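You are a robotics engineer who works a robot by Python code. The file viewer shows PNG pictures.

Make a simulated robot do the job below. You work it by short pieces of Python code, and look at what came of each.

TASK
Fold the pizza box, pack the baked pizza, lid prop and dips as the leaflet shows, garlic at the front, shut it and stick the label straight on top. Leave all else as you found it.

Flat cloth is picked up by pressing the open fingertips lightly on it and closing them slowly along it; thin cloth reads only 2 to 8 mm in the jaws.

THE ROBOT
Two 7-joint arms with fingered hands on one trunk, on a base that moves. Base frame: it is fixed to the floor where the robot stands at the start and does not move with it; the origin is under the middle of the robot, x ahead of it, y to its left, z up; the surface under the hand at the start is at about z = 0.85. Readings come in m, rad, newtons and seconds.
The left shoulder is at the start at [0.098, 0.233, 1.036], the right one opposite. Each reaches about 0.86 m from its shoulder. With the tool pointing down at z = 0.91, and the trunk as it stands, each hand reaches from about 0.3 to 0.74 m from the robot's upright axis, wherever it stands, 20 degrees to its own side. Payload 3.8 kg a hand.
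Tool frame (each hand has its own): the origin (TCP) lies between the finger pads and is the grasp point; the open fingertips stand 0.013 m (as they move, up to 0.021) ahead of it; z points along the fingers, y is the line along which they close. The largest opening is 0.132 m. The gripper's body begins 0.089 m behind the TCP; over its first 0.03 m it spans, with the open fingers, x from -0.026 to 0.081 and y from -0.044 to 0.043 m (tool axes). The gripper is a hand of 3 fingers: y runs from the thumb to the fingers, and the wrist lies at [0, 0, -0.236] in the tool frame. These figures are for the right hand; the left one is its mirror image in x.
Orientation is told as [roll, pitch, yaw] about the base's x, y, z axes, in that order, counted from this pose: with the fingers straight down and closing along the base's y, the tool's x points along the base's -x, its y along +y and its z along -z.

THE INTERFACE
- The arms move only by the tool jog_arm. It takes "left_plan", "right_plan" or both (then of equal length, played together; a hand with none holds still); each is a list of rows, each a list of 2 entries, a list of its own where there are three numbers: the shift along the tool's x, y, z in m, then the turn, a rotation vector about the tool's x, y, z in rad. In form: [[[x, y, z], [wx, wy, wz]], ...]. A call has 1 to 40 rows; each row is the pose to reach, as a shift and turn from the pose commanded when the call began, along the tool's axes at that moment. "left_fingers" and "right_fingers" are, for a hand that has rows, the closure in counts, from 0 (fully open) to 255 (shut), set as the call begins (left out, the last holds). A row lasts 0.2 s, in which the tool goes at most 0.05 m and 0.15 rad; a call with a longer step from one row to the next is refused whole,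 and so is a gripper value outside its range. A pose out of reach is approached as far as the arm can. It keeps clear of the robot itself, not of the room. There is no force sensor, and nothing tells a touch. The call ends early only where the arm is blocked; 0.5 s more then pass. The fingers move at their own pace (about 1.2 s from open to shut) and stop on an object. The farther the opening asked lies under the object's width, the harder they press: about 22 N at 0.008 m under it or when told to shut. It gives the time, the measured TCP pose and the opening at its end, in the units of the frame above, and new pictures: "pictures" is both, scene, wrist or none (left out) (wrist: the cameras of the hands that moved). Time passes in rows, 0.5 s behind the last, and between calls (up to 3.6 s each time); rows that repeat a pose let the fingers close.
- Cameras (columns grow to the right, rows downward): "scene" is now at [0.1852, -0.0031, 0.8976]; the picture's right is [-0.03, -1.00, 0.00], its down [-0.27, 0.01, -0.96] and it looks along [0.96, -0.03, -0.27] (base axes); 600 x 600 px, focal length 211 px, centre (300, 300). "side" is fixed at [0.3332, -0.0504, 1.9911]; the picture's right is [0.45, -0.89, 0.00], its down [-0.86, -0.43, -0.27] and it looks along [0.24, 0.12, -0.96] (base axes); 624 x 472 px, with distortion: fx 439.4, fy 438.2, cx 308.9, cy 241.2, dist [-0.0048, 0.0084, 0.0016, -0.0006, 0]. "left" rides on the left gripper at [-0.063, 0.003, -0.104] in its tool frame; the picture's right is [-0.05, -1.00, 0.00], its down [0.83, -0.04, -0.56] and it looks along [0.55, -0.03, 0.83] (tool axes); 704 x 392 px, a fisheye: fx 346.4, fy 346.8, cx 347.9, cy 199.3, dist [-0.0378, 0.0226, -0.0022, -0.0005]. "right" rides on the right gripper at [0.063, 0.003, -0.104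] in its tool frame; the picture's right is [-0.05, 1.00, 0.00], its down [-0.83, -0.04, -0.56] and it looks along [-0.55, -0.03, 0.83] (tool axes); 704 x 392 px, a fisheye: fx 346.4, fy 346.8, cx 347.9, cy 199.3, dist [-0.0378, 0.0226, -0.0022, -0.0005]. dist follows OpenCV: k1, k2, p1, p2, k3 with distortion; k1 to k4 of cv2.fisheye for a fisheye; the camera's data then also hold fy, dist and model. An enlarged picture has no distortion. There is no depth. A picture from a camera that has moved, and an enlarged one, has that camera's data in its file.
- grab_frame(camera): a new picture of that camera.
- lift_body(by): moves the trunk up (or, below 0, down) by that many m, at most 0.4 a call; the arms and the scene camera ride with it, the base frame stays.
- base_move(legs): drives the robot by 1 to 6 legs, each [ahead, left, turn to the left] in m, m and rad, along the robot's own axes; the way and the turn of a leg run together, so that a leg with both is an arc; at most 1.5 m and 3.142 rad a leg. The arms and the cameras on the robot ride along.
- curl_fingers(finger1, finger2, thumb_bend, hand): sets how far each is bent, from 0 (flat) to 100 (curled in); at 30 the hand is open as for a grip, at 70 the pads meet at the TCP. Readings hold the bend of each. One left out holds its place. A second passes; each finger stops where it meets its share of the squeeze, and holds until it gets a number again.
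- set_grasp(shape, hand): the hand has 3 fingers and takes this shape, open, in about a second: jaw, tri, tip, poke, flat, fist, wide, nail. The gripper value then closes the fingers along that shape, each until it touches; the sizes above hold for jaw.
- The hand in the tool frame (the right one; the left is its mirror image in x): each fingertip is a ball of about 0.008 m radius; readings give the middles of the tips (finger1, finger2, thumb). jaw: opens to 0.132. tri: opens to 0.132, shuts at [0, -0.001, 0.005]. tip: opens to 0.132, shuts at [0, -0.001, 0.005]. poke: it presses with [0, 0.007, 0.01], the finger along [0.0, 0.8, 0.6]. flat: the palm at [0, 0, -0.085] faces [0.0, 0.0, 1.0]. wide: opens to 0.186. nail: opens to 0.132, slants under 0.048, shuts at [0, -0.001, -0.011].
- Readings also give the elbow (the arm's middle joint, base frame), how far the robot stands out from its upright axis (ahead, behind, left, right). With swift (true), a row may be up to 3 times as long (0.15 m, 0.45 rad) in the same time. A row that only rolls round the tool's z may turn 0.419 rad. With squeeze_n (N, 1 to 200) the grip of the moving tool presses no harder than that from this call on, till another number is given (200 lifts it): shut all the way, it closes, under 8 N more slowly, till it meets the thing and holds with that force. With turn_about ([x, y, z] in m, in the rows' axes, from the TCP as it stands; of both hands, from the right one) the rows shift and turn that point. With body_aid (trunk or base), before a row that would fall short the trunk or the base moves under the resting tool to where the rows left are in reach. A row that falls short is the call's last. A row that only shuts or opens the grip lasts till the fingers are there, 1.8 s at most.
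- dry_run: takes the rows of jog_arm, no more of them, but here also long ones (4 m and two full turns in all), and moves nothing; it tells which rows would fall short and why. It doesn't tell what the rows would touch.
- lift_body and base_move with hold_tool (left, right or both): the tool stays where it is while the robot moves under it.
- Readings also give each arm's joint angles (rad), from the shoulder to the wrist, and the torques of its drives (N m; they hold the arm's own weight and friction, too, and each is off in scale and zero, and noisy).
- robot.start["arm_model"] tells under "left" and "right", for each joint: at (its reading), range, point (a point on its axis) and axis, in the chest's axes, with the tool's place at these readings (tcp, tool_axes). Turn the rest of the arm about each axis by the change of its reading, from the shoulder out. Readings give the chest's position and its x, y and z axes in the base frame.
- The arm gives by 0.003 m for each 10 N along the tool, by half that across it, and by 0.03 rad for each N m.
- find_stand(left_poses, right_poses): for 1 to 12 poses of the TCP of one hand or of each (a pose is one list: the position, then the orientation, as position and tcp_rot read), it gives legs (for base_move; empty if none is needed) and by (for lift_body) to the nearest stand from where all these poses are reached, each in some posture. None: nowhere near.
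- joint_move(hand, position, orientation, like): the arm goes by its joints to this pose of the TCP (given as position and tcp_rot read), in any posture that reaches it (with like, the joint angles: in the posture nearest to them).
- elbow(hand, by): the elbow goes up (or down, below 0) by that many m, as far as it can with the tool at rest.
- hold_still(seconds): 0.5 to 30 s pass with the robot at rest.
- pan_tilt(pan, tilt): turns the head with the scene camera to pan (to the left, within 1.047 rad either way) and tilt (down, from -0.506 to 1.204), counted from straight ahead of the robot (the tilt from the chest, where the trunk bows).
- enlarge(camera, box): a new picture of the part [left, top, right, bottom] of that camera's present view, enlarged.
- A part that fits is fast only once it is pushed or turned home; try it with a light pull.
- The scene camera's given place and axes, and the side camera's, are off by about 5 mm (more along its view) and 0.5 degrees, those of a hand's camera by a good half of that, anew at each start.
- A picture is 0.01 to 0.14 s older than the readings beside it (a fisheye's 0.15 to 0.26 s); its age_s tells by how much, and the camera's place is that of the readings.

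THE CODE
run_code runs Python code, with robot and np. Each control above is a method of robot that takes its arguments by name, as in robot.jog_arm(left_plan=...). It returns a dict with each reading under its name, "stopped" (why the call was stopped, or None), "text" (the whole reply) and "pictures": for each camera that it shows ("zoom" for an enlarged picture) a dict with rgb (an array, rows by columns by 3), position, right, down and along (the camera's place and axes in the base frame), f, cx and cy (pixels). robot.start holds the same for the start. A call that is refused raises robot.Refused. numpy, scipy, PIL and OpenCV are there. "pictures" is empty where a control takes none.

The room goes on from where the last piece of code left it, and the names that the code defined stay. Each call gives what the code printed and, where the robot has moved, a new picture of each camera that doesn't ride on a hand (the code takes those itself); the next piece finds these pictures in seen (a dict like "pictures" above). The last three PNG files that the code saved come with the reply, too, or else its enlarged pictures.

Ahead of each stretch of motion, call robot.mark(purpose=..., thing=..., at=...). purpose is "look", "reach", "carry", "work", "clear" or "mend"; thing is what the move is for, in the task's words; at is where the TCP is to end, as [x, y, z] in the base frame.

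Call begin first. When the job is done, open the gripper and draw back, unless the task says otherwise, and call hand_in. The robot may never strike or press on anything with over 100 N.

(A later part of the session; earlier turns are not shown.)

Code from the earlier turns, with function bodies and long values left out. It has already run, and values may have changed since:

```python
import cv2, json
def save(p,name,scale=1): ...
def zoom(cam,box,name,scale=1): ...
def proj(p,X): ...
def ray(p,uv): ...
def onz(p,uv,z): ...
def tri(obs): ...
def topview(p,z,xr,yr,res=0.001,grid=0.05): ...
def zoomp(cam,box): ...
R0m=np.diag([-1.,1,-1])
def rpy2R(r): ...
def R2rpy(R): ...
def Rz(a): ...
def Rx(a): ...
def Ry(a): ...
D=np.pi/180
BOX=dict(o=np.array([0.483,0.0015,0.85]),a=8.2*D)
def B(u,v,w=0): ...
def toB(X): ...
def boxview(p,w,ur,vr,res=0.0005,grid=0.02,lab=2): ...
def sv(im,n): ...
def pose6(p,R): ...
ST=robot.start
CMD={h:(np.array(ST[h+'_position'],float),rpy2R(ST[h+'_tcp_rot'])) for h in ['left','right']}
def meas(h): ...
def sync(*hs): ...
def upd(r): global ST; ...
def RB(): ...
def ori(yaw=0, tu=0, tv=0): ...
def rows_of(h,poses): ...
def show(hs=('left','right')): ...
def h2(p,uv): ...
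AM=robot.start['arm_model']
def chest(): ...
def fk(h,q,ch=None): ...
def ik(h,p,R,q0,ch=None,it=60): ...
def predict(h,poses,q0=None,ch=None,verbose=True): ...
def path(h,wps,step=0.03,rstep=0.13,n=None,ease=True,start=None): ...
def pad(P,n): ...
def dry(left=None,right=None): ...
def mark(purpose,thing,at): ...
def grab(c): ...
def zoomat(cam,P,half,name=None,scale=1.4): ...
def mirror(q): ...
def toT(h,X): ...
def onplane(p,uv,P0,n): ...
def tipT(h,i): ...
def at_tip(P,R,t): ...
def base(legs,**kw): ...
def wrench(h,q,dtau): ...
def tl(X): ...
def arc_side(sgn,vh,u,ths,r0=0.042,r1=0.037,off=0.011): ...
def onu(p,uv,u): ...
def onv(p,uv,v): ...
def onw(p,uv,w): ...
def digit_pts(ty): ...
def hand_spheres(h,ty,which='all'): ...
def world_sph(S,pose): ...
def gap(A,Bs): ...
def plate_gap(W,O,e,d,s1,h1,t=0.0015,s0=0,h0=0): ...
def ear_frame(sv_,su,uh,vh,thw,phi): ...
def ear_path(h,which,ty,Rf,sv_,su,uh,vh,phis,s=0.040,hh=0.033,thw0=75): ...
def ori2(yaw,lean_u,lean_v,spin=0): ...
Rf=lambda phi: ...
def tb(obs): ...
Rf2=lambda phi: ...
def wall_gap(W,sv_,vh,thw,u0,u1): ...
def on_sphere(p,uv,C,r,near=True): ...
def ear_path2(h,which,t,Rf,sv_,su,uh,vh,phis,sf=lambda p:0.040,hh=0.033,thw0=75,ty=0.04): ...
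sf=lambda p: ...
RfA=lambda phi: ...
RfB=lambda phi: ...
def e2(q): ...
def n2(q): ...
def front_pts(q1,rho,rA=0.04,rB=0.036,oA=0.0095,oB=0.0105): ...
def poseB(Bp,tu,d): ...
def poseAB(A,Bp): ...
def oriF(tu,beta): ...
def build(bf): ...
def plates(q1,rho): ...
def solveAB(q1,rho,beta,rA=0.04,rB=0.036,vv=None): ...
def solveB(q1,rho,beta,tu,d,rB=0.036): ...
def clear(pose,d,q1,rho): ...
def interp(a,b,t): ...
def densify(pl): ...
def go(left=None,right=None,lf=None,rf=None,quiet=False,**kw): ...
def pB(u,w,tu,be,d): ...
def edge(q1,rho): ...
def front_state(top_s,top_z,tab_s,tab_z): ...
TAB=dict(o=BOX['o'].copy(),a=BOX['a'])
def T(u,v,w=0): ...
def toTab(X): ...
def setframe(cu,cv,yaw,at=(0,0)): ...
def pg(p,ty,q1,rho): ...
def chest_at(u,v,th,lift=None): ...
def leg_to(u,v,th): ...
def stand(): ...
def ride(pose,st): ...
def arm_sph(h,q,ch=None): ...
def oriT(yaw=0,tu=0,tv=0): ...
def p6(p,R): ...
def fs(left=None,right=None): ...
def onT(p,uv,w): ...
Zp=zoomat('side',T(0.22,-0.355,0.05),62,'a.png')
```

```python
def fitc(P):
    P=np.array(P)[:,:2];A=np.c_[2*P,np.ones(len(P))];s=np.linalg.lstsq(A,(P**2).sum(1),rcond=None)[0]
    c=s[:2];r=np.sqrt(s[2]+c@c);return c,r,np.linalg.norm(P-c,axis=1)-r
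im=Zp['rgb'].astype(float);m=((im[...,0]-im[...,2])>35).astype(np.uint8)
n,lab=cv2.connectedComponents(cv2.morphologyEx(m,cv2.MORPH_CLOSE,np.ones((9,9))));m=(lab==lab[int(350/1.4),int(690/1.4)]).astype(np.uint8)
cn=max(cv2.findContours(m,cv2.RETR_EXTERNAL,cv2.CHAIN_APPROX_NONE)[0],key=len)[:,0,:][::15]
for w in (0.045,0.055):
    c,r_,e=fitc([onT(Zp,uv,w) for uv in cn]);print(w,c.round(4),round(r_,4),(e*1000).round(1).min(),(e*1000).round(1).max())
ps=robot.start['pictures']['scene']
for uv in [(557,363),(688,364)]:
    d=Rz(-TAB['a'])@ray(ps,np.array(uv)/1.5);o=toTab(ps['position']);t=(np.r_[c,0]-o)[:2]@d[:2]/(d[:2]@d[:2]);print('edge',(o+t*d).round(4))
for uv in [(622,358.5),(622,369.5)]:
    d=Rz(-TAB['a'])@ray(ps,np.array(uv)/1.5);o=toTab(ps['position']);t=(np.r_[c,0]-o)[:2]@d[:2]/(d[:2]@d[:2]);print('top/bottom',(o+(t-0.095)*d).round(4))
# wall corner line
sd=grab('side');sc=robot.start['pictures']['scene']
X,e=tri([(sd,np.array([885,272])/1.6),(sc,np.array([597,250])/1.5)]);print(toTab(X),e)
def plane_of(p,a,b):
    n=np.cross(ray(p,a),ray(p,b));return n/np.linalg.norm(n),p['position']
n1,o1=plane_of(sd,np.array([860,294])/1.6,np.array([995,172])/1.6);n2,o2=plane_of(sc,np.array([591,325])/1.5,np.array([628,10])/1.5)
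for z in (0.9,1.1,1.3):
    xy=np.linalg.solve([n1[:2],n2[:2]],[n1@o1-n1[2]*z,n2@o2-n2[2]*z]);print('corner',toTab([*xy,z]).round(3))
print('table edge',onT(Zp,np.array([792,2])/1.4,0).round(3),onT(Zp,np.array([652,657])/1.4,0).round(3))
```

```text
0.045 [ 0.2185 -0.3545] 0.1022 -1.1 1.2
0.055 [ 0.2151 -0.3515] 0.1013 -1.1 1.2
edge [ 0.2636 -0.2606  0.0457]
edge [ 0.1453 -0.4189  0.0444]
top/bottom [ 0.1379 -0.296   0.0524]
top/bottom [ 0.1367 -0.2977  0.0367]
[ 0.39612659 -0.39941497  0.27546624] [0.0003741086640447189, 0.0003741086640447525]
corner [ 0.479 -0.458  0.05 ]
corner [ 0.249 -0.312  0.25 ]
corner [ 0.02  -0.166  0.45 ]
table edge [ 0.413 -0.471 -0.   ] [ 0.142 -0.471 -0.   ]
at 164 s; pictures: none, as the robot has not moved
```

```python
def chest_m(u,v,th,f):
    cx=0.0512+(-0.008-0.0512)*f;cz=1.0247+(1.178-1.0247)*f;b=(31+(9-31)*f)*D
    a=TAB['a']+th*D;P=T(u,v)
    return np.array([P[0],P[1],0])+Rz(a)@np.array([cx,0,cz]),Rz(a)@Ry(b)
def wsph(S,pose):
    p,R=pose;return np.c_[(S[:,:3]@R.T+p-TAB['o'])@Rz(TAB['a']),S[:,3]]
def asph(h,q,ch):
    pts=fk(h,q,ch)[2];S=[]
    for a,b,r in [(pts[1],pts[3],0.058),(pts[3],pts[5],0.048)]:
        S+=[[*toTab(a+(b-a)*t),r] for t in np.linspace(0,1,9)]
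    return np.array(S)
from scipy.optimize import fsolve
HS={h:hand_spheres(h,0.074) for h in ('left','right')}
def cradle(h,c,hd,lam,rad,dw=-0.003,tips=None):
    """open jaw on a disc centred c (TAB); hd: heading from the centre to the hand; lam: lean outward; rad: radius of the tip centres"""
    yaw=hd-180 if h=='right' else hd
    R=Rz(TAB['a'])@Rz(hd*D)@Ry(lam*D)@Rz((yaw-hd)*D)@R0m
    Rt=Rz(-TAB['a'])@R;s=-1 if h=='right' else 1
    tf=Rt@np.array([s*0.012,0.0743,0.005]);tt=Rt@np.array([0,-0.075,0.0042])
    e=np.array([np.cos(hd*D),np.sin(hd*D)])
    xy=fsolve(lambda x:[np.linalg.norm(x+tf[:2])-rad,np.linalg.norm(x+tt[:2])-rad],e*0.085)
    return T(c[0]+xy[0],c[1]+xy[1],c[2]+dw-(tf[2]+tt[2])/2),R
PZ=np.array([0.2185,-0.3545,0.045])
def elbow_scan(h,pose,ch,seeds):
    out=[]
    for s in seeds:
        q,e,pts=ik(h,*pose,s,ch)
        if e<1e-3: out.append((q,toTab(pts[3])))
    return out
for h,hd in (('right',-20),('left',160)):
    p,R=cradle(h,PZ,hd,10,0.11);print(h,toTab(p).round(4),(Rz(-TAB['a'])@R).round(2).T, 'min v',(wsph(HS[h],(p,R))[:,1]-HS[h][:,3]).min().round(3))
def reach(h,pose,ch):
    sh=ch[0]+ch[1]@np.array([0.0346,0.2327*(1 if h=='left' else -1),0.0331]);wr=pose[0]-0.236*pose[1][:,2]
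    return np.linalg.norm(wr-sh),toTab(sh),toTab(wr)
for st in [(-0.33,-0.15,0,1),(-0.33,-0.15,15,1),(-0.33,-0.10,0,1),(-0.36,-0.15,10,0.5),(-0.36,-0.12,10,0.5),(-0.38,-0.15,15,0.5),(-0.38,-0.12,15,0)]:
    ch=chest_m(*st);print(st,'rsh',reach('right',(T(0,0),R0m),ch)[1].round(3))
    for hdR,lamR,lamL in [(0,0,20),(-15,0,20),(-30,0,20),(-30,-10,30),(-45,-10,30)]:
        a=cradle('right',PZ,hdR,lamR,0.11);b=cradle('left',PZ,hdR+180,lamL,0.11)
        print('   ',hdR,lamR,lamL,'R %.3f L %.3f'%(reach('right',a,ch)[0],reach('left',b,ch)[0]),'minv',(wsph(HS['right'],a)[:,1]-HS['right'][:,3]).min().round(3))
```

```text
right [ 0.298  -0.3906  0.0455] [[ 0.93 -0.34 -0.17]
 [-0.34 -0.94 -0.  ]
 [-0.16  0.06 -0.98]] min v -0.473
left [ 0.1344 -0.3311  0.0455] [[ 0.93 -0.34  0.17]
 [-0.34 -0.94  0.  ]
 [ 0.16 -0.06 -0.98]] min v -0.414
(-0.33, -0.15, 0, 1) rsh [-0.299 -0.383  0.355]
    0 0 20 R 0.608 L 0.571 minv -0.443
    -15 0 20 R 0.603 L 0.541 minv -0.467
    -30 0 20 R 0.593 L 0.522 minv -0.483
    -30 -10 30 R 0.557 L 0.490 minv -0.482
    -45 -10 30 R 0.549 L 0.484 minv -0.49
(-0.33, -0.15, 15, 1) rsh [-0.239 -0.367  0.355]
    0 0 20 R 0.549 L 0.611 minv -0.443
    -15 0 20 R 0.545 L 0.583 minv -0.467
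    -30 0 20 R 0.536 L 0.567 minv -0.483
    -30 -10 30 R 0.499 L 0.534 minv -0.482
    -45 -10 30 R 0.491 L 0.532 minv -0.49
(-0.33, -0.1, 0, 1) rsh [-0.299 -0.333  0.355]
    0 0 20 R 0.608 L 0.611 minv -0.443
    -15 0 20 R 0.605 L 0.579 minv -0.467
    -30 0 20 R 0.597 L 0.557 minv -0.483
    -30 -10 30 R 0.560 L 0.526 minv -0.482
    -45 -10 30 R 0.552 L 0.516 minv -0.49
(-0.36, -0.15, 10, 0.5) rsh [-0.255 -0.368  0.271]
    0 0 20 R 0.560 L 0.594 minv -0.443
    -15 0 20 R 0.556 L 0.564 minv -0.467
    -30 0 20 R 0.546 L 0.547 minv -0.483
    -30 -10 30 R 0.509 L 0.510 minv -0.482
    -45 -10 30 R 0.501 L 0.506 minv -0.49
(-0.36, -0.12, 10, 0.5) rsh [-0.255 -0.338  0.271]
    0 0 20 R 0.561 L 0.617 minv -0.443
    -15 0 20 R 0.557 L 0.587 minv -0.467
    -30 0 20 R 0.549 L 0.567 minv -0.483
    -30 -10 30 R 0.511 L 0.531 minv -0.482
    -45 -10 30 R 0.503 L 0.525 minv -0.49
(-0.38, -0.15, 15, 0.5) rsh [-0.257 -0.358  0.271]
    0 0 20 R 0.562 L 0.623 minv -0.443
    -15 0 20 R 0.557 L 0.594 minv -0.467
    -30 0 20 R 0.548 L 0.578 minv -0.483
    -30 -10 30 R 0.511 L 0.542 minv -0.482
    -45 -10 30 R 0.503 L 0.540 minv -0.49
(-0.38, -0.12, 15, 0) rsh [-0.225 -0.319  0.185]
    0 0 20 R 0.541 L 0.636 minv -0.443
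    -15 0 20 R 0.538 L 0.605 minv -0.467
    -30 0 20 R 0.531 L 0.586 minv -0.483
    -30 -10 30 R 0.492 L 0.548 minv -0.482
    -45 -10 30 R 0.485 L 0.542 minv -0.49
at 164 s; pictures: none, as the robot has not moved
```

```python
def swivel(h,pose,ch,q0,n=40,stepq=0.1):
    """walk the self-motion manifold both ways; returns list of (q,elbow)"""
    q,e,pts=ik(h,*pose,q0,ch,it=200)
    if e>1e-3: return []
    out=[(q,toTab(pts[3]))];rg=np.array(AM[h]['range'])
    for sg in (1,-1):
        qq=q.copy();prev=None;L=[]
        for k in range(n):
            pp,RR,pts,axs=fk(h,qq,ch);J=np.r_[np.cross(axs,pp-pts).T,0.3*axs.T];nv=np.linalg.svd(J)[2][-1]
            if prev is None: nv=nv*sg*np.sign(nv[2])
            elif nv@prev<0: nv=-nv
            prev=nv;qn=qq+stepq*nv
            if (qn<rg[:,0]+0.06).any() or (qn>rg[:,1]-0.06).any(): break
            qq,e,pts=ik(h,*pose,qn,ch)
            if e>1e-3: break
            L.append((qq,toTab(pts[3])))
        out=out+L if sg==1 else L[::-1]+out
    return out
qs=np.array([1.9,0.8,-1.6,1.0,-1.0,1.2,0.0])
st=(-0.35,-0.12,8,0.8);ch=chest_m(*st);print('rsh',reach('right',(T(0,0),R0m),ch)[1].round(3))
for nm,pose in [('pizza',cradle('right',PZ,-10,0,0.11)),('box0',cradle('right',[0,0,0.012],0,0,0.11)),('box-90',cradle('right',[0,0,0.012],-90,0,0.11)),
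   ('far dip',(T(0.445,-0.37,0.02),oriT(180,30))),('tom1',(T(0.06,-0.367,0.02),oriT(90))),('tom2',(T(0.0,-0.285,0.02),oriT(90)))]:
    S=swivel('right',pose,ch,qs);print(nm,'d %.3f'%reach('right',pose,ch)[0],len(S))
    for q,e in S[::max(1,len(S)//7)]+S[-1:]: print('    ',e.round(3),q.round(2))
```

```text
rsh [-0.273 -0.344  0.322]
pizza d 0.577 33
     [ 0.032 -0.422  0.403] [ 2.05  0.87 -2.45  0.98 -0.6   1.08 -1.17]
     [ 0.03  -0.445  0.386] [ 1.96  0.94 -2.19  0.99 -0.85  1.15 -1.07]
     [ 0.028 -0.464  0.363] [ 1.85  0.99 -1.91  0.99 -1.08  1.25 -1.  ]
     [ 0.026 -0.477  0.337] [ 1.72  1.01 -1.62  1.   -1.29  1.36 -0.95]
     [ 0.024 -0.483  0.309] [ 1.58  1.   -1.32  0.99 -1.49  1.48 -0.93]
     [ 0.023 -0.483  0.279] [ 1.46  0.96 -1.03  0.99 -1.69  1.6  -0.93]
     [ 0.022 -0.475  0.249] [ 1.36  0.89 -0.75  0.99 -1.91  1.72 -0.96]
     [ 0.022 -0.46   0.222] [ 1.28  0.79 -0.48  0.98 -2.15  1.83 -1.02]
     [ 0.022 -0.439  0.199] [ 1.24  0.68 -0.23  0.98 -2.4   1.93 -1.11]
     [ 0.022 -0.439  0.199] [ 1.24  0.68 -0.23  0.98 -2.4   1.93 -1.11]
box0 d 0.498 35
     [-0.046 -0.164  0.467] [ 2.48  0.1  -2.5   1.47 -0.21  0.66 -0.67]
     [-0.017 -0.198  0.456] [ 2.38  0.22 -2.33  1.48 -0.58  0.73 -0.42]
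     [ 0.012 -0.233  0.43 ] [ 2.24  0.33 -2.12  1.48 -0.91  0.86 -0.22]
     [ 0.036 -0.268  0.387] [ 2.06  0.42 -1.86  1.49 -1.21  1.06 -0.09]
     [ 0.049 -0.293  0.33 ] [ 1.85  0.45 -1.58  1.49 -1.46  1.29 -0.03]
     [ 0.048 -0.303  0.265] [ 1.64  0.42 -1.28  1.49 -1.7   1.53 -0.03]
     [ 0.032 -0.297  0.201] [ 1.44  0.32 -1.    1.48 -1.95  1.77 -0.09]
     [ 0.01  -0.281  0.157] [ 1.31  0.21 -0.8   1.48 -2.17  1.94 -0.19]
box-90 d 0.377 37
     [-0.076 -0.184  0.524] [ 2.66  0.19 -2.5   2.02 -0.3   0.32  1.03]
     [-0.054 -0.209  0.519] [ 2.59  0.28 -2.42  2.02 -0.66  0.37  1.34]
     [-0.024 -0.245  0.503] [ 2.48  0.4  -2.3   2.03 -1.    0.5   1.62]
     [ 0.012 -0.292  0.467] [ 2.31  0.53 -2.11  2.03 -1.28  0.73  1.8 ]
     [ 0.04  -0.336  0.408] [ 2.07  0.64 -1.85  2.04 -1.47  1.    1.87]
     [ 0.053 -0.367  0.335] [ 1.81  0.68 -1.57  2.04 -1.61  1.28  1.88]
     [ 0.048 -0.38   0.257] [ 1.54  0.64 -1.29  2.04 -1.74  1.56  1.85]
     [ 0.027 -0.375  0.178] [ 1.3   0.53 -1.02  2.03 -1.89  1.85  1.78]
     [ 0.02  -0.371  0.163] [ 1.26  0.5  -0.97  2.03 -1.93  1.9   1.76]
far dip d 0.608 36
     [ 0.05  -0.39   0.336] [ 1.86  0.71 -2.47  0.69 -0.58  0.58 -1.37]
     [ 0.048 -0.409  0.325] [ 1.79  0.78 -2.17  0.7  -0.95  0.65 -1.25]
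     [ 0.045 -0.425  0.307] [ 1.7   0.82 -1.84  0.7  -1.28  0.75 -1.17]
     [ 0.041 -0.435  0.284] [ 1.58  0.83 -1.49  0.7  -1.59  0.86 -1.15]
     [ 0.037 -0.438  0.257] [ 1.47  0.8  -1.12  0.7  -1.88  0.98 -1.17]
     [ 0.034 -0.431  0.231] [ 1.37  0.73 -0.75  0.69 -2.17  1.09 -1.24]
     [ 0.032 -0.415  0.208] [ 1.31  0.63 -0.39  0.69 -2.47  1.18 -1.33]
     [ 0.03  -0.392  0.193] [ 1.28  0.52 -0.03  0.69 -2.77  1.25 -1.45]
     [ 0.03  -0.392  0.193] [ 1.28  0.52 -0.03  0.69 -2.77  1.25 -1.45]
tom1 d 0.340 33
     [-0.064 -0.551  0.457] [ 2.31  1.37 -2.48  2.18 -1.44  0.82  1.11]
     [-0.072 -0.577  0.423] [ 2.1   1.47 -2.2   2.19 -1.51  0.97  1.13]
     [-0.078 -0.594  0.394] [ 1.86  1.53 -1.91  2.2  -1.55  1.09  1.14]
     [-0.083 -0.605  0.367] [ 1.62  1.54 -1.61  2.2  -1.58  1.19  1.14]
     [-0.087 -0.614  0.34 ] [ 1.37  1.53 -1.31  2.2  -1.61  1.29  1.13]
     [-0.092 -0.619  0.308] [ 1.13  1.49 -1.02  2.19 -1.64  1.4   1.13]
     [-0.097 -0.621  0.268] [ 0.92  1.4  -0.73  2.18 -1.69  1.54  1.11]
     [-0.104 -0.614  0.216] [ 0.74  1.26 -0.47  2.17 -1.77  1.73  1.08]
     [-0.109 -0.592  0.156] [ 0.64  1.06 -0.26  2.17 -1.88  1.95  1.03]
     [-0.109 -0.592  0.156] [ 0.64  1.06 -0.26  2.17 -1.88  1.95  1.03]
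tom2 d 0.287 29
     [-0.026 -0.478  0.483] [ 2.36  1.11 -2.45  2.38 -1.57  0.7   1.59]
     [-0.027 -0.518  0.442] [ 2.16  1.24 -2.2   2.39 -1.62  0.9   1.58]
     [-0.03  -0.545  0.402] [ 1.94  1.32 -1.93  2.39 -1.65  1.07  1.57]
     [-0.034 -0.562  0.363] [ 1.7   1.35 -1.64  2.4  -1.67  1.21  1.56]
     [-0.039 -0.574  0.324] [ 1.46  1.34 -1.36  2.4  -1.69  1.35  1.54]
     [-0.045 -0.58   0.28 ] [ 1.23  1.29 -1.08  2.39 -1.72  1.51  1.52]
     [-0.054 -0.578  0.228] [ 1.02  1.19 -0.81  2.38 -1.76  1.68  1.49]
     [-0.066 -0.563  0.169] [ 0.85  1.03 -0.58  2.37 -1.83  1.89  1.44]
     [-0.066 -0.563  0.169] [ 0.85  1.03 -0.58  2.37 -1.83  1.89  1.44]
at 164 s; pictures: none, as the robot has not moved
```

```python
for v0 in (0.26,0.33,0.55,0.62):
  for u in (0.255,0.27,0.285,0.3):
    print(v0,u,end=' ');r=fs(left=[(T(u,v0+0.1,0.05),oriT(-90))],right=[(T(u,v0-0.1,0.05),oriT(90))])
    if r is None: break
p=grab('right')
im=np.ascontiguousarray(p['rgb']).copy();im=cv2.resize(im,None,fx=1.6,fy=1.6,interpolation=cv2.INTER_CUBIC)
x,y,hd=ST['robot x, y, heading']
for z in (0.4,0.5,0.6,0.7,0.8,0.9):
  for a in (0,0.1):
    P=np.array([x,y,0])+Rz(hd)@np.array([a,0,z]);uv=proj(p,P)[0]*1.6
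    cv2.drawMarker(im,(int(uv[0]),int(uv[1])),(255,0,0),cv2.MARKER_CROSS,8,1);cv2.putText(im,'%.1f,%.1f'%(a,z),(int(uv[0])+4,int(uv[1])),0,0.4,(255,255,0),1)
sv(im,'a.png')
```

```text
0.26 0.255 None legs: None
by: None
0.33 0.255 None legs: None
by: None
0.55 0.255 None legs: None
by: None
0.62 0.255 None legs: None
by: None
at 164 s; pictures: scene, side, a.png
```

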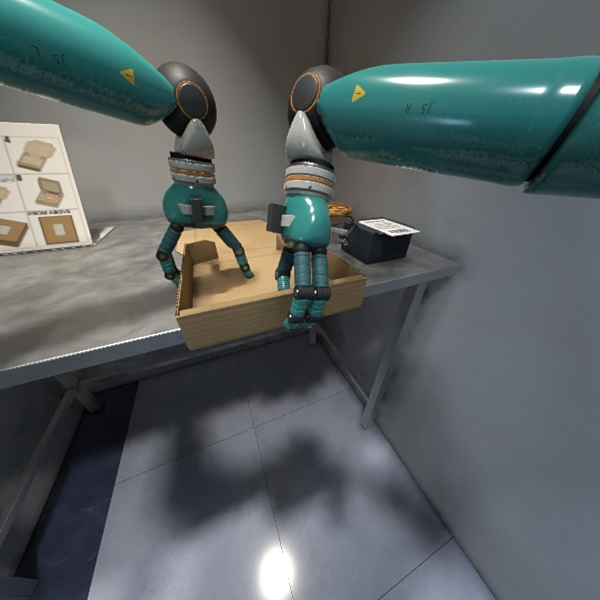

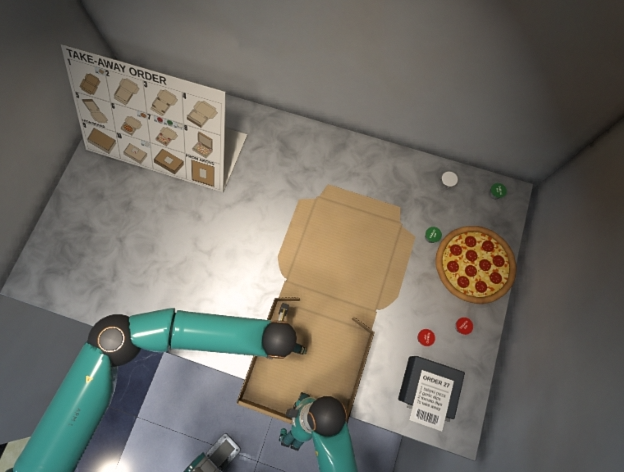

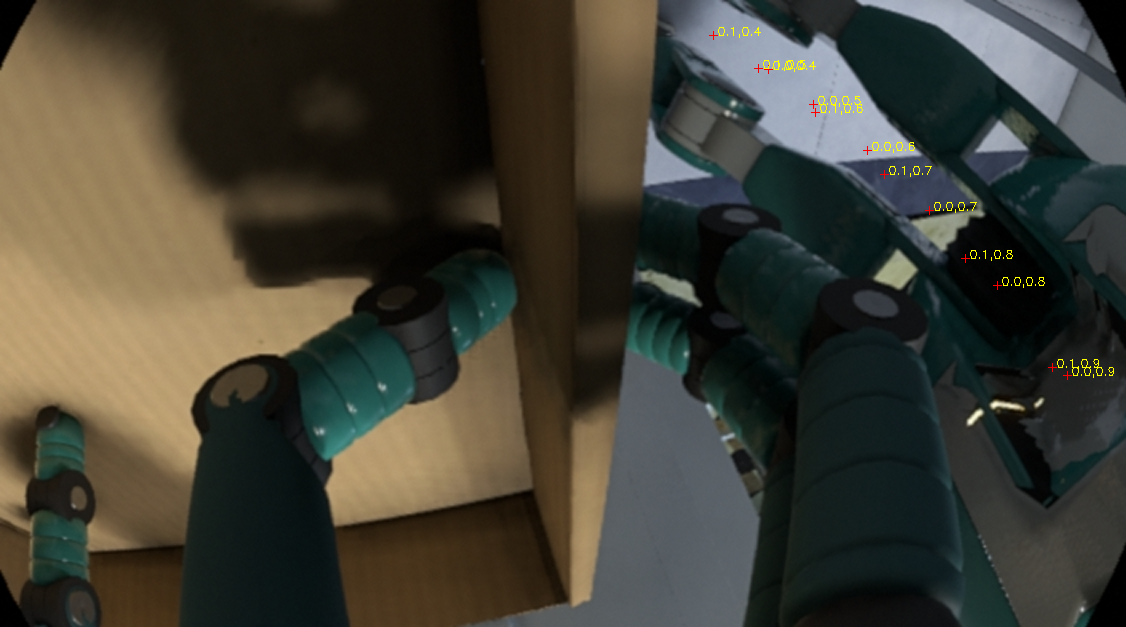

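```python
RC0=p
Zb=zoomat('side',T(0.05,-0.02,0.0),190)
setframe_old=(dict(BOX))
def tabview(p,w,ur,vr,res=0.0005,grid=0.02,lab=2):
    o=dict(BOX);BOX.update(TAB);im=boxview(p,w,ur,vr,res,grid,lab);BOX.update(o);return im
Z1=zoomat('side',T(0.18,-0.02,0.0),120)
sv(tabview(Z1,0.002,(-0.06,0.38),(-0.24,0.2),0.0005),'a.png')
Z2=zoomat('side',T(-0.16,-0.02,0.03),110)
sv(tabview(Z2,0.056,(-0.32,0.02),(-0.2,0.16),0.0004),'b.png')
```

```text
at 164 s; pictures: a.png, b.png
```

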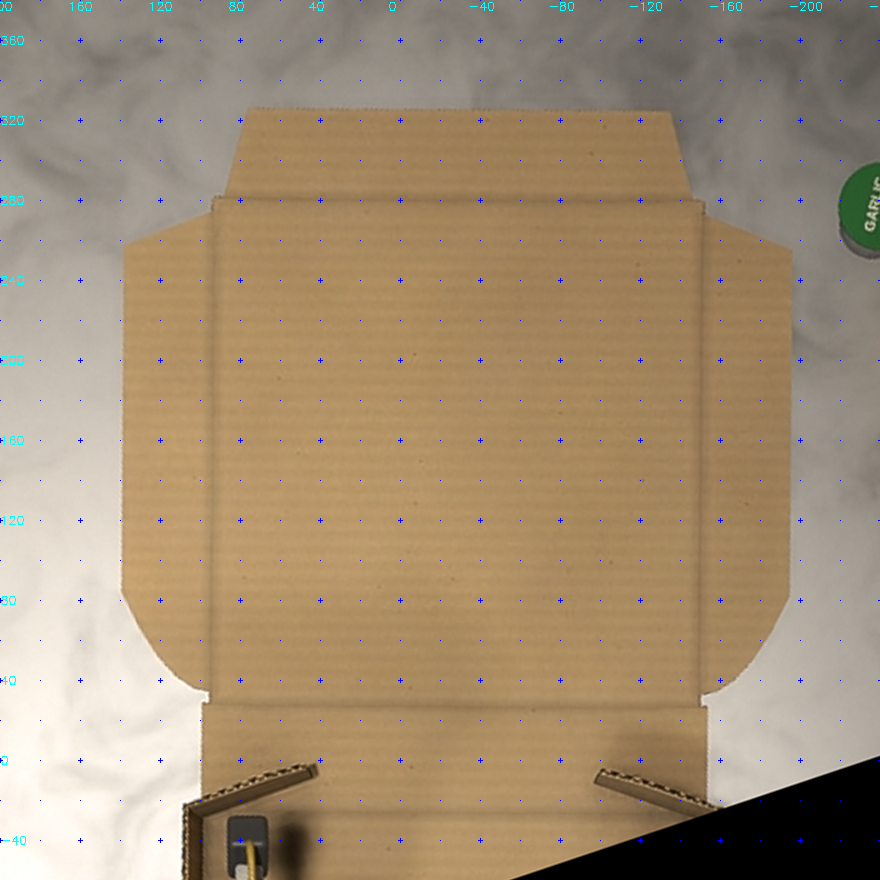

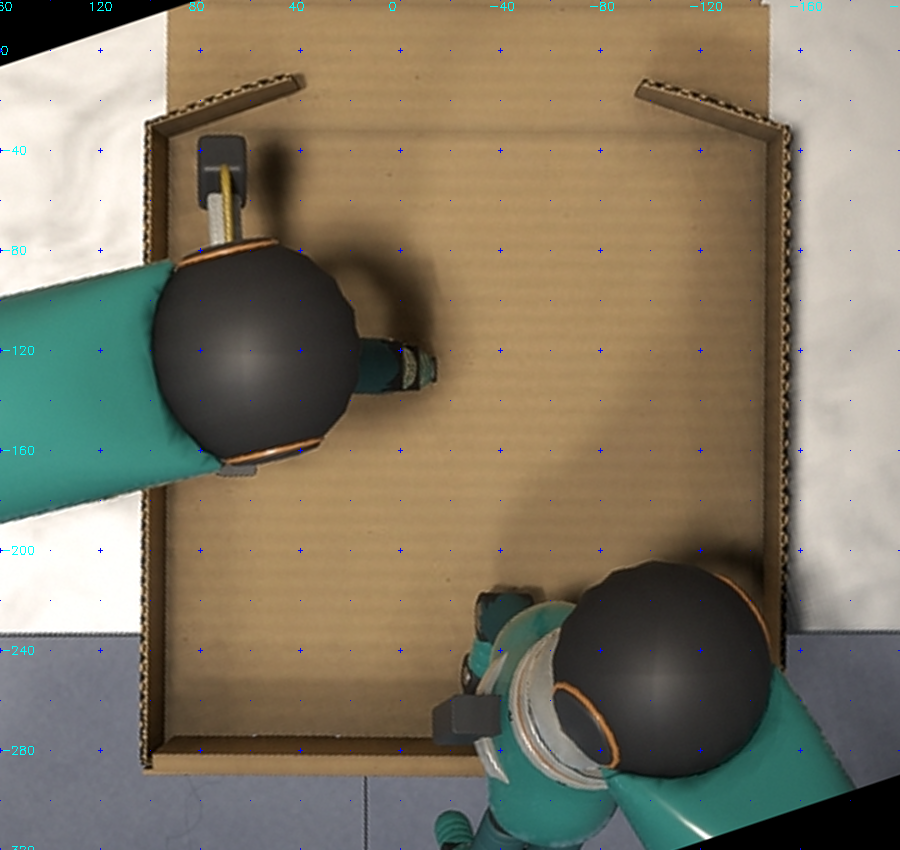

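```python
setframe(0,0,0)
def oriFT(tu,beta,yaw=0): return Rz(yaw*D)@oriT(90,tu,0)@Ry(beta*D)
show()
pr=toTab(meas('right')[0])
G0=(T(-0.2895,pr[1],0.034),oriFT(-4,-15,-0.4))
G1=(T(-0.2895+0.165,pr[1]+0.027,0.034),oriFT(10,-15,0))
Lup=(CMD['left'][0]+np.array([0,0,0.085]),oriT(0,0,5))
Lrd=(T(-0.13,0.13,0.16),oriT(-10,10,0))
PLa=[CMD['left']]+path('left',[Lup],n=3)
PRb=path('right',[G1],step=0.022,start=G0)
predict('right',[G0]+PRb);predict('left',PLa+[Lrd])
Rw=[wsph(hand_spheres('right',0.015),x) for x in PRb];PLb=path('left',[Lrd],n=len(PRb),start=Lup)
print([round(gap(a,wsph(HS['left'],b)),3) for a,b in zip(Rw,PLb)])
dry(left=PLa+PLb,right=pad([G0],len(PLa))+PRb)
```

```text
left B [-130.    74.2   20.5] err [-2.9 -6.5  9.3] roterr [-2.9 -0.1 -1.5] w 0.1049 elb [-227.  316.  318.] q [ 1.49  0.85 -1.41  1.39 -1.6   1.48 -0.22]
    tips(B) [[-118.0, 113.0, 20.1], [-142.1, 112.6, 20.7], [-129.6, -5.4, 8.2]] tq [9.4, 4.33, -1.68, -0.01, -2.06, 0.36, 0.44]
right B [-291.1  -31.5   22.3] err [-1.9  1.1  4.8] roterr [ 0.1 -0.1 -0.1] w 0.0394 elb [-500. -223.  222.] q [ 1.32  0.27 -0.94  1.18 -1.7   1.76  0.6 ]
    tips(B) [[-318.6, -42.7, 21.2], [-318.4, -19.2, 27.3], [-269.0, -30.8, 15.8]] tq [13.6, 3.09, 4.0, 1.25, -0.67, -0.59, 0.07]
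right maxerr 0.0002 elbow v range -0.252 -0.121 end elbow [-0.458 -0.121  0.276] q [ 1.56 -0.02 -0.89  0.51 -1.86  1.33  0.23]
left maxerr 0.0000 elbow v range 0.307 0.42 end elbow [-0.245  0.42   0.397] q [ 1.61  1.23 -1.29  1.81 -1.58  1.51 -0.32]
[0.09, 0.077, 0.066, 0.058, 0.054, 0.046, 0.039, 0.036, 0.035]
dry: every row is in reach
at 164 s; pictures: scene, side
```

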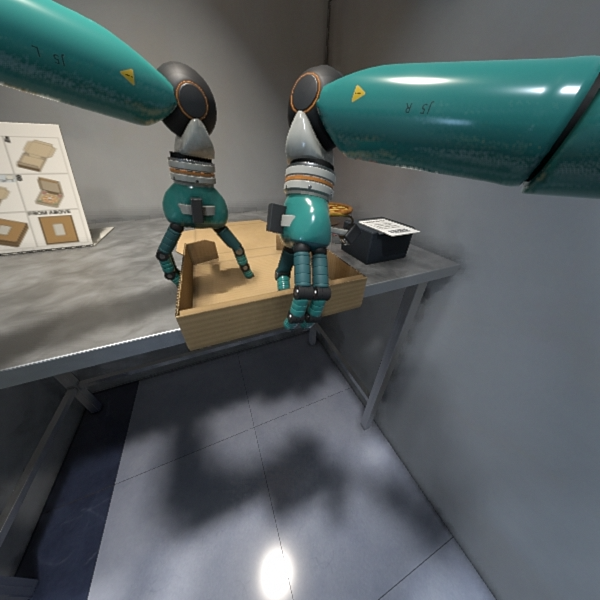

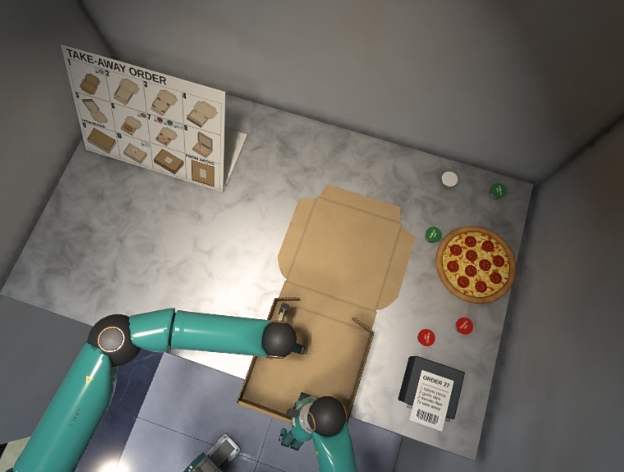

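```python
G0=(T(-0.2895,pr[1],0.034),oriFT(11,-15,-0.4))
G1=(T(-0.2895+0.165,pr[1]+0.027,0.034),oriFT(11,-15,0))
Lrd=(T(-0.13,0.15,0.16),oriT(-10,10,0))
mark('reach','pizza box front wall',G0[0])
PRa=path('right',[(T(-0.288,pr[1],0.03),oriFT(-4,-15,-0.4)),G0],n=4)
go(left=[CMD['left']]+path('left',[Lup],n=3),right=PRa,lf=0)
go(right=[G0],rf=255,squeeze_n=10)
mark('carry','pizza box',G1[0])
PRb=path('right',[G1],step=0.022);PLb=path('left',[Lrd],n=len(PRb)-2)
go(left=PLb,right=PRb)
RC1=grab('right');save(RC1,'c.png',1.6)
Z1=zoomat('side',T(0.16,-0.02,0.0),170)
sv(tabview(Z1,0.002,(-0.16,0.52),(-0.3,0.2),0.0007),'a.png')
z=zoomat('scene',T(-0.05,0.0,0.04),80,'b.png')
```

```text
left B [-128.8   81.4   95.8] err [-1.6  0.7 -0.4] roterr [ 0.2 -0.2 -0.1] w 0.1322 elb [-223.  342.  357.] q [ 1.57  0.96 -1.34  1.49 -1.52  1.56 -0.22]
    tips(B) [[-116.9, 156.9, 98.3], [-140.2, 154.8, 95.5], [-129.3, 7.2, 85.6]] tq [17.96, 5.3, 4.39, 2.82, -0.46, 0.09, -0.18]
right B [-288.7  -31.    33.5] err [ 0.8  0.5 -0.5] roterr [-0.2  0.  -0.3] w 0.0423 elb [-553. -286.  196.] q [ 1.17  0.48 -0.93  1.74 -1.97  1.51  0.8 ]
    tips(B) [[-314.3, -41.2, 19.5], [-317.1, -17.8, 25.7], [-258.8, -30.2, 35.6]] tq [13.82, 2.25, 6.33, 2.25, -0.02, -0.3, 0.02]
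right B [-288.9  -30.9   33.3] err [ 0.6  0.6 -0.7] roterr [-0.2  0.1 -0.3] w 0.0087 elb [-553. -286.  196.] q [ 1.17  0.48 -0.93  1.74 -1.97  1.51  0.8 ]
    tips(B) [[-296.5, -40.8, 24.1], [-296.9, -17.7, 30.6], [-274.7, -29.7, 32.3]] tq [14.5, 2.79, 6.7, 2.4, 0.06, -0.3, 0.01]
left B [-131.8  150.1  160.2] err [-1.8  0.1  0.2] roterr [-0.1 -0.  -0.2] w 0.1322 elb [-248.  441.  395.] q [ 1.58  1.3  -1.26  1.87 -1.58  1.51 -0.33]
    tips(B) [[-106.4, 222.2, 160.1], [-129.0, 224.1, 153.5], [-144.7, 76.6, 154.6]] tq [14.97, 4.94, 4.66, 1.35, -0.46, 0.07, -0.2]
right B [-125.5   -4.5   31.4] err [-1.  -0.  -2.6] roterr [-0.2  0.3 -0.1] w 0.0086 elb [-461. -138.  267.] q [ 1.53  0.02 -0.91  0.62 -1.87  1.33  0.29]
    tips(B) [[-133.1, -14.5, 22.2], [-133.8, 8.6, 28.7], [-111.4, -3.2, 30.3]] tq [17.01, 3.57, 3.97, 2.37, 0.14, -0.31, -0.03]
at 172 s; pictures: scene, side, c.png, a.png, b.png
```

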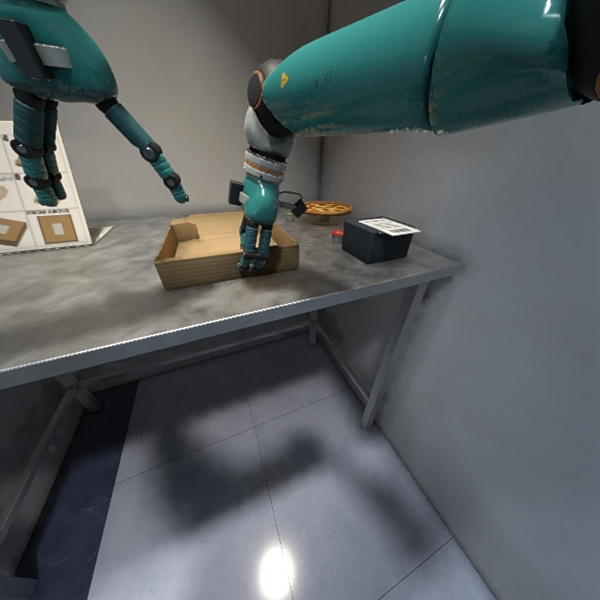

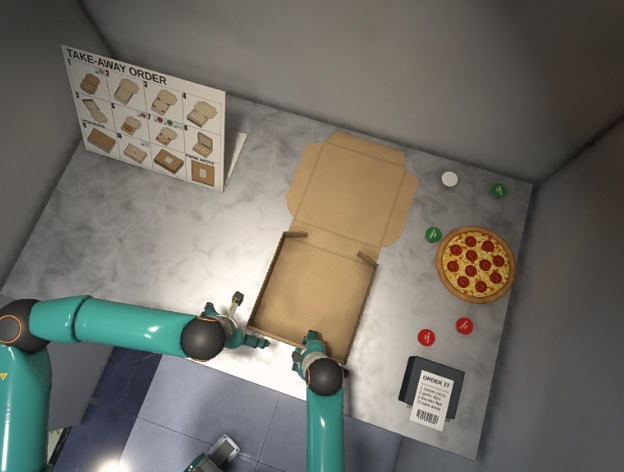

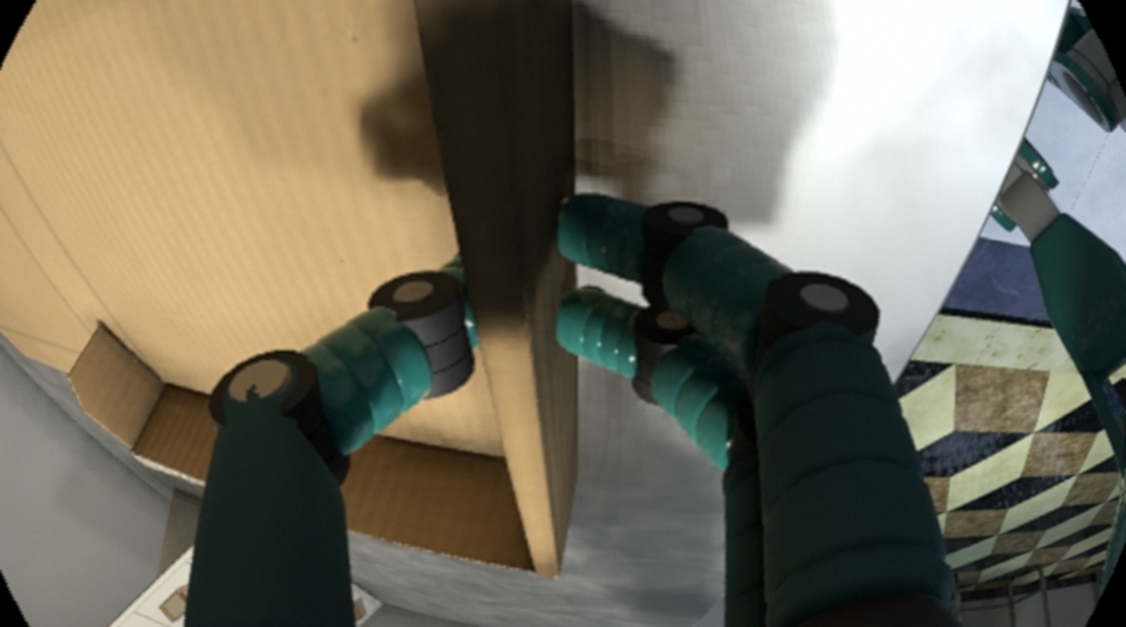

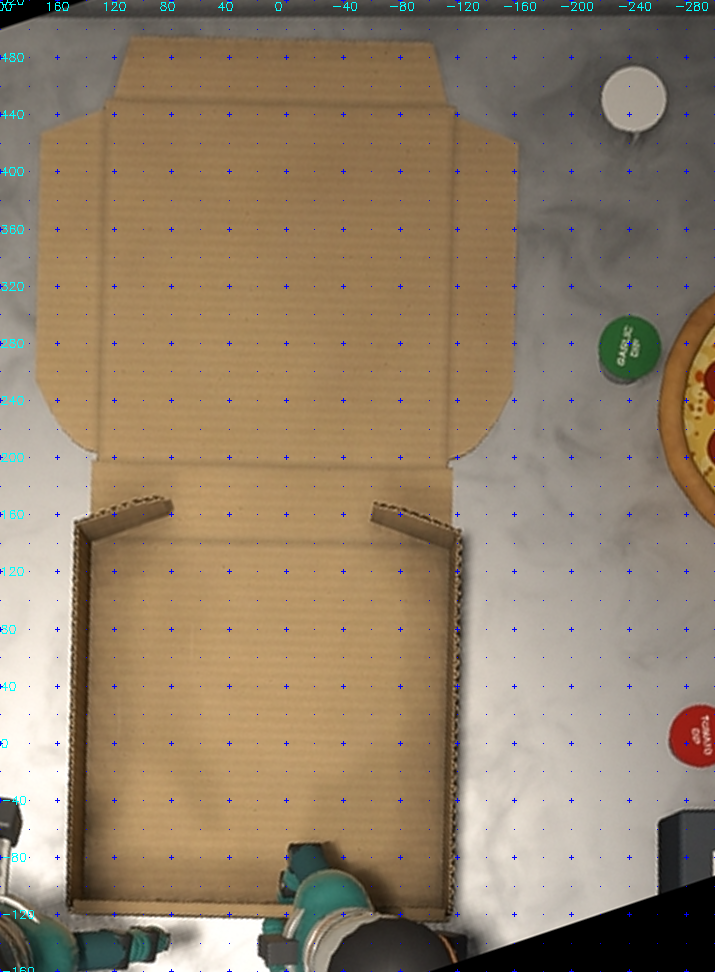

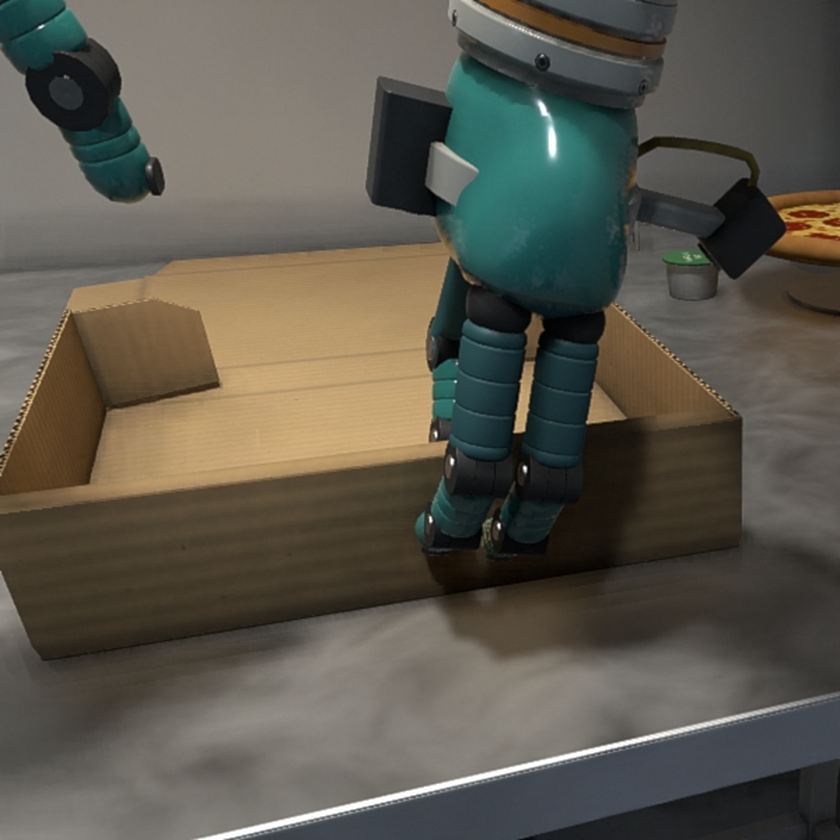

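```python
Ra=(T(-0.128,-0.006,0.085),oriFT(13,-15,0))
Rb=(T(-0.185,-0.12,0.17),oriT(125,12,0))
Lb=(T(-0.18,0.085,0.18),oriT(-25,10,0))
mark('clear','pizza box',Rb[0])
PRb=[CMD['right']]+path('right',[Ra,Rb],step=0.035)
PLb=[CMD['left']]*4+path('left',[Lb],n=len(PRb)-4)
print([round(gap(wsph(HS['right'],a),wsph(HS['left'],b)),3) for a,b in zip(PRb,PLb)])
go(left=PLb,right=PRb,rf=0,squeeze_n=200)
mark('look','table edge',Rb[0])
r=upd(robot.pan_tilt(pan=0.0,tilt=1.2));p=r['pictures']['scene']
im=cv2.resize(np.ascontiguousarray(p['rgb']),None,fx=1.5,fy=1.5,interpolation=cv2.INTER_CUBIC)
x,y,hd=ST['robot x, y, heading']
for z,col in ((0.85,(255,0,0)),(0.78,(0,255,255))):
  for a in (0.0,0.05,0.075,0.1,0.15):
   for l in (-0.15,0,0.15):
    P=np.array([x,y,0])+Rz(hd)@np.array([a,l,z]);uv=proj(p,P)[0]*1.5
    cv2.drawMarker(im,(int(uv[0]),int(uv[1])),col,cv2.MARKER_CROSS,8,1)
    if l==0 and z==0.85: cv2.putText(im,'%.3f'%a,(int(uv[0])+4,int(uv[1])),0,0.4,(255,255,0),1)
sv(im,'a.png');print(p['position'],ST['chest position'])
z=zoomat('side',T(-0.08,0.01,0.04),75,'b.png')
```

```text
[0.055, 0.059, 0.065, 0.069, 0.072, 0.08, 0.089, 0.096, 0.101]
left B [-180.9   84.8  180. ] err [-0.9 -0.2  0. ] roterr [-0.1  0.  -0.3] w 0.1322 elb [-232.  384.  405.] q [ 1.69  1.13 -1.27  1.9  -1.54  1.58 -0.39]
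    tips(B) [[-137.9, 147.9, 183.0], [-159.1, 155.8, 176.7], [-212.1, 17.3, 171.2]] tq [14.87, 3.52, 4.47, 1.37, -0.64, -0.03, -0.13]
right B [-184.5 -120.8  169.5] err [ 0.5 -0.8 -0.5] roterr [ 0.1 -0.2 -0.1] w 0.1315 elb [-491. -255.  325.] q [ 1.61  0.44 -0.94  1.24 -1.87  1.66 -0.04]
    tips(B) [[-235.8, -173.3, 153.3], [-250.0, -152.7, 150.1], [-123.4, -78.3, 179.1]] tq [17.36, 4.03, 5.86, 0.84, -0.15, -0.06, 0.03]
[-0.0465 -0.0266  1.0166] [-0.2255, 0.0386, 1.1779]
at 177 s; pictures: scene, side, a.png, b.png
```

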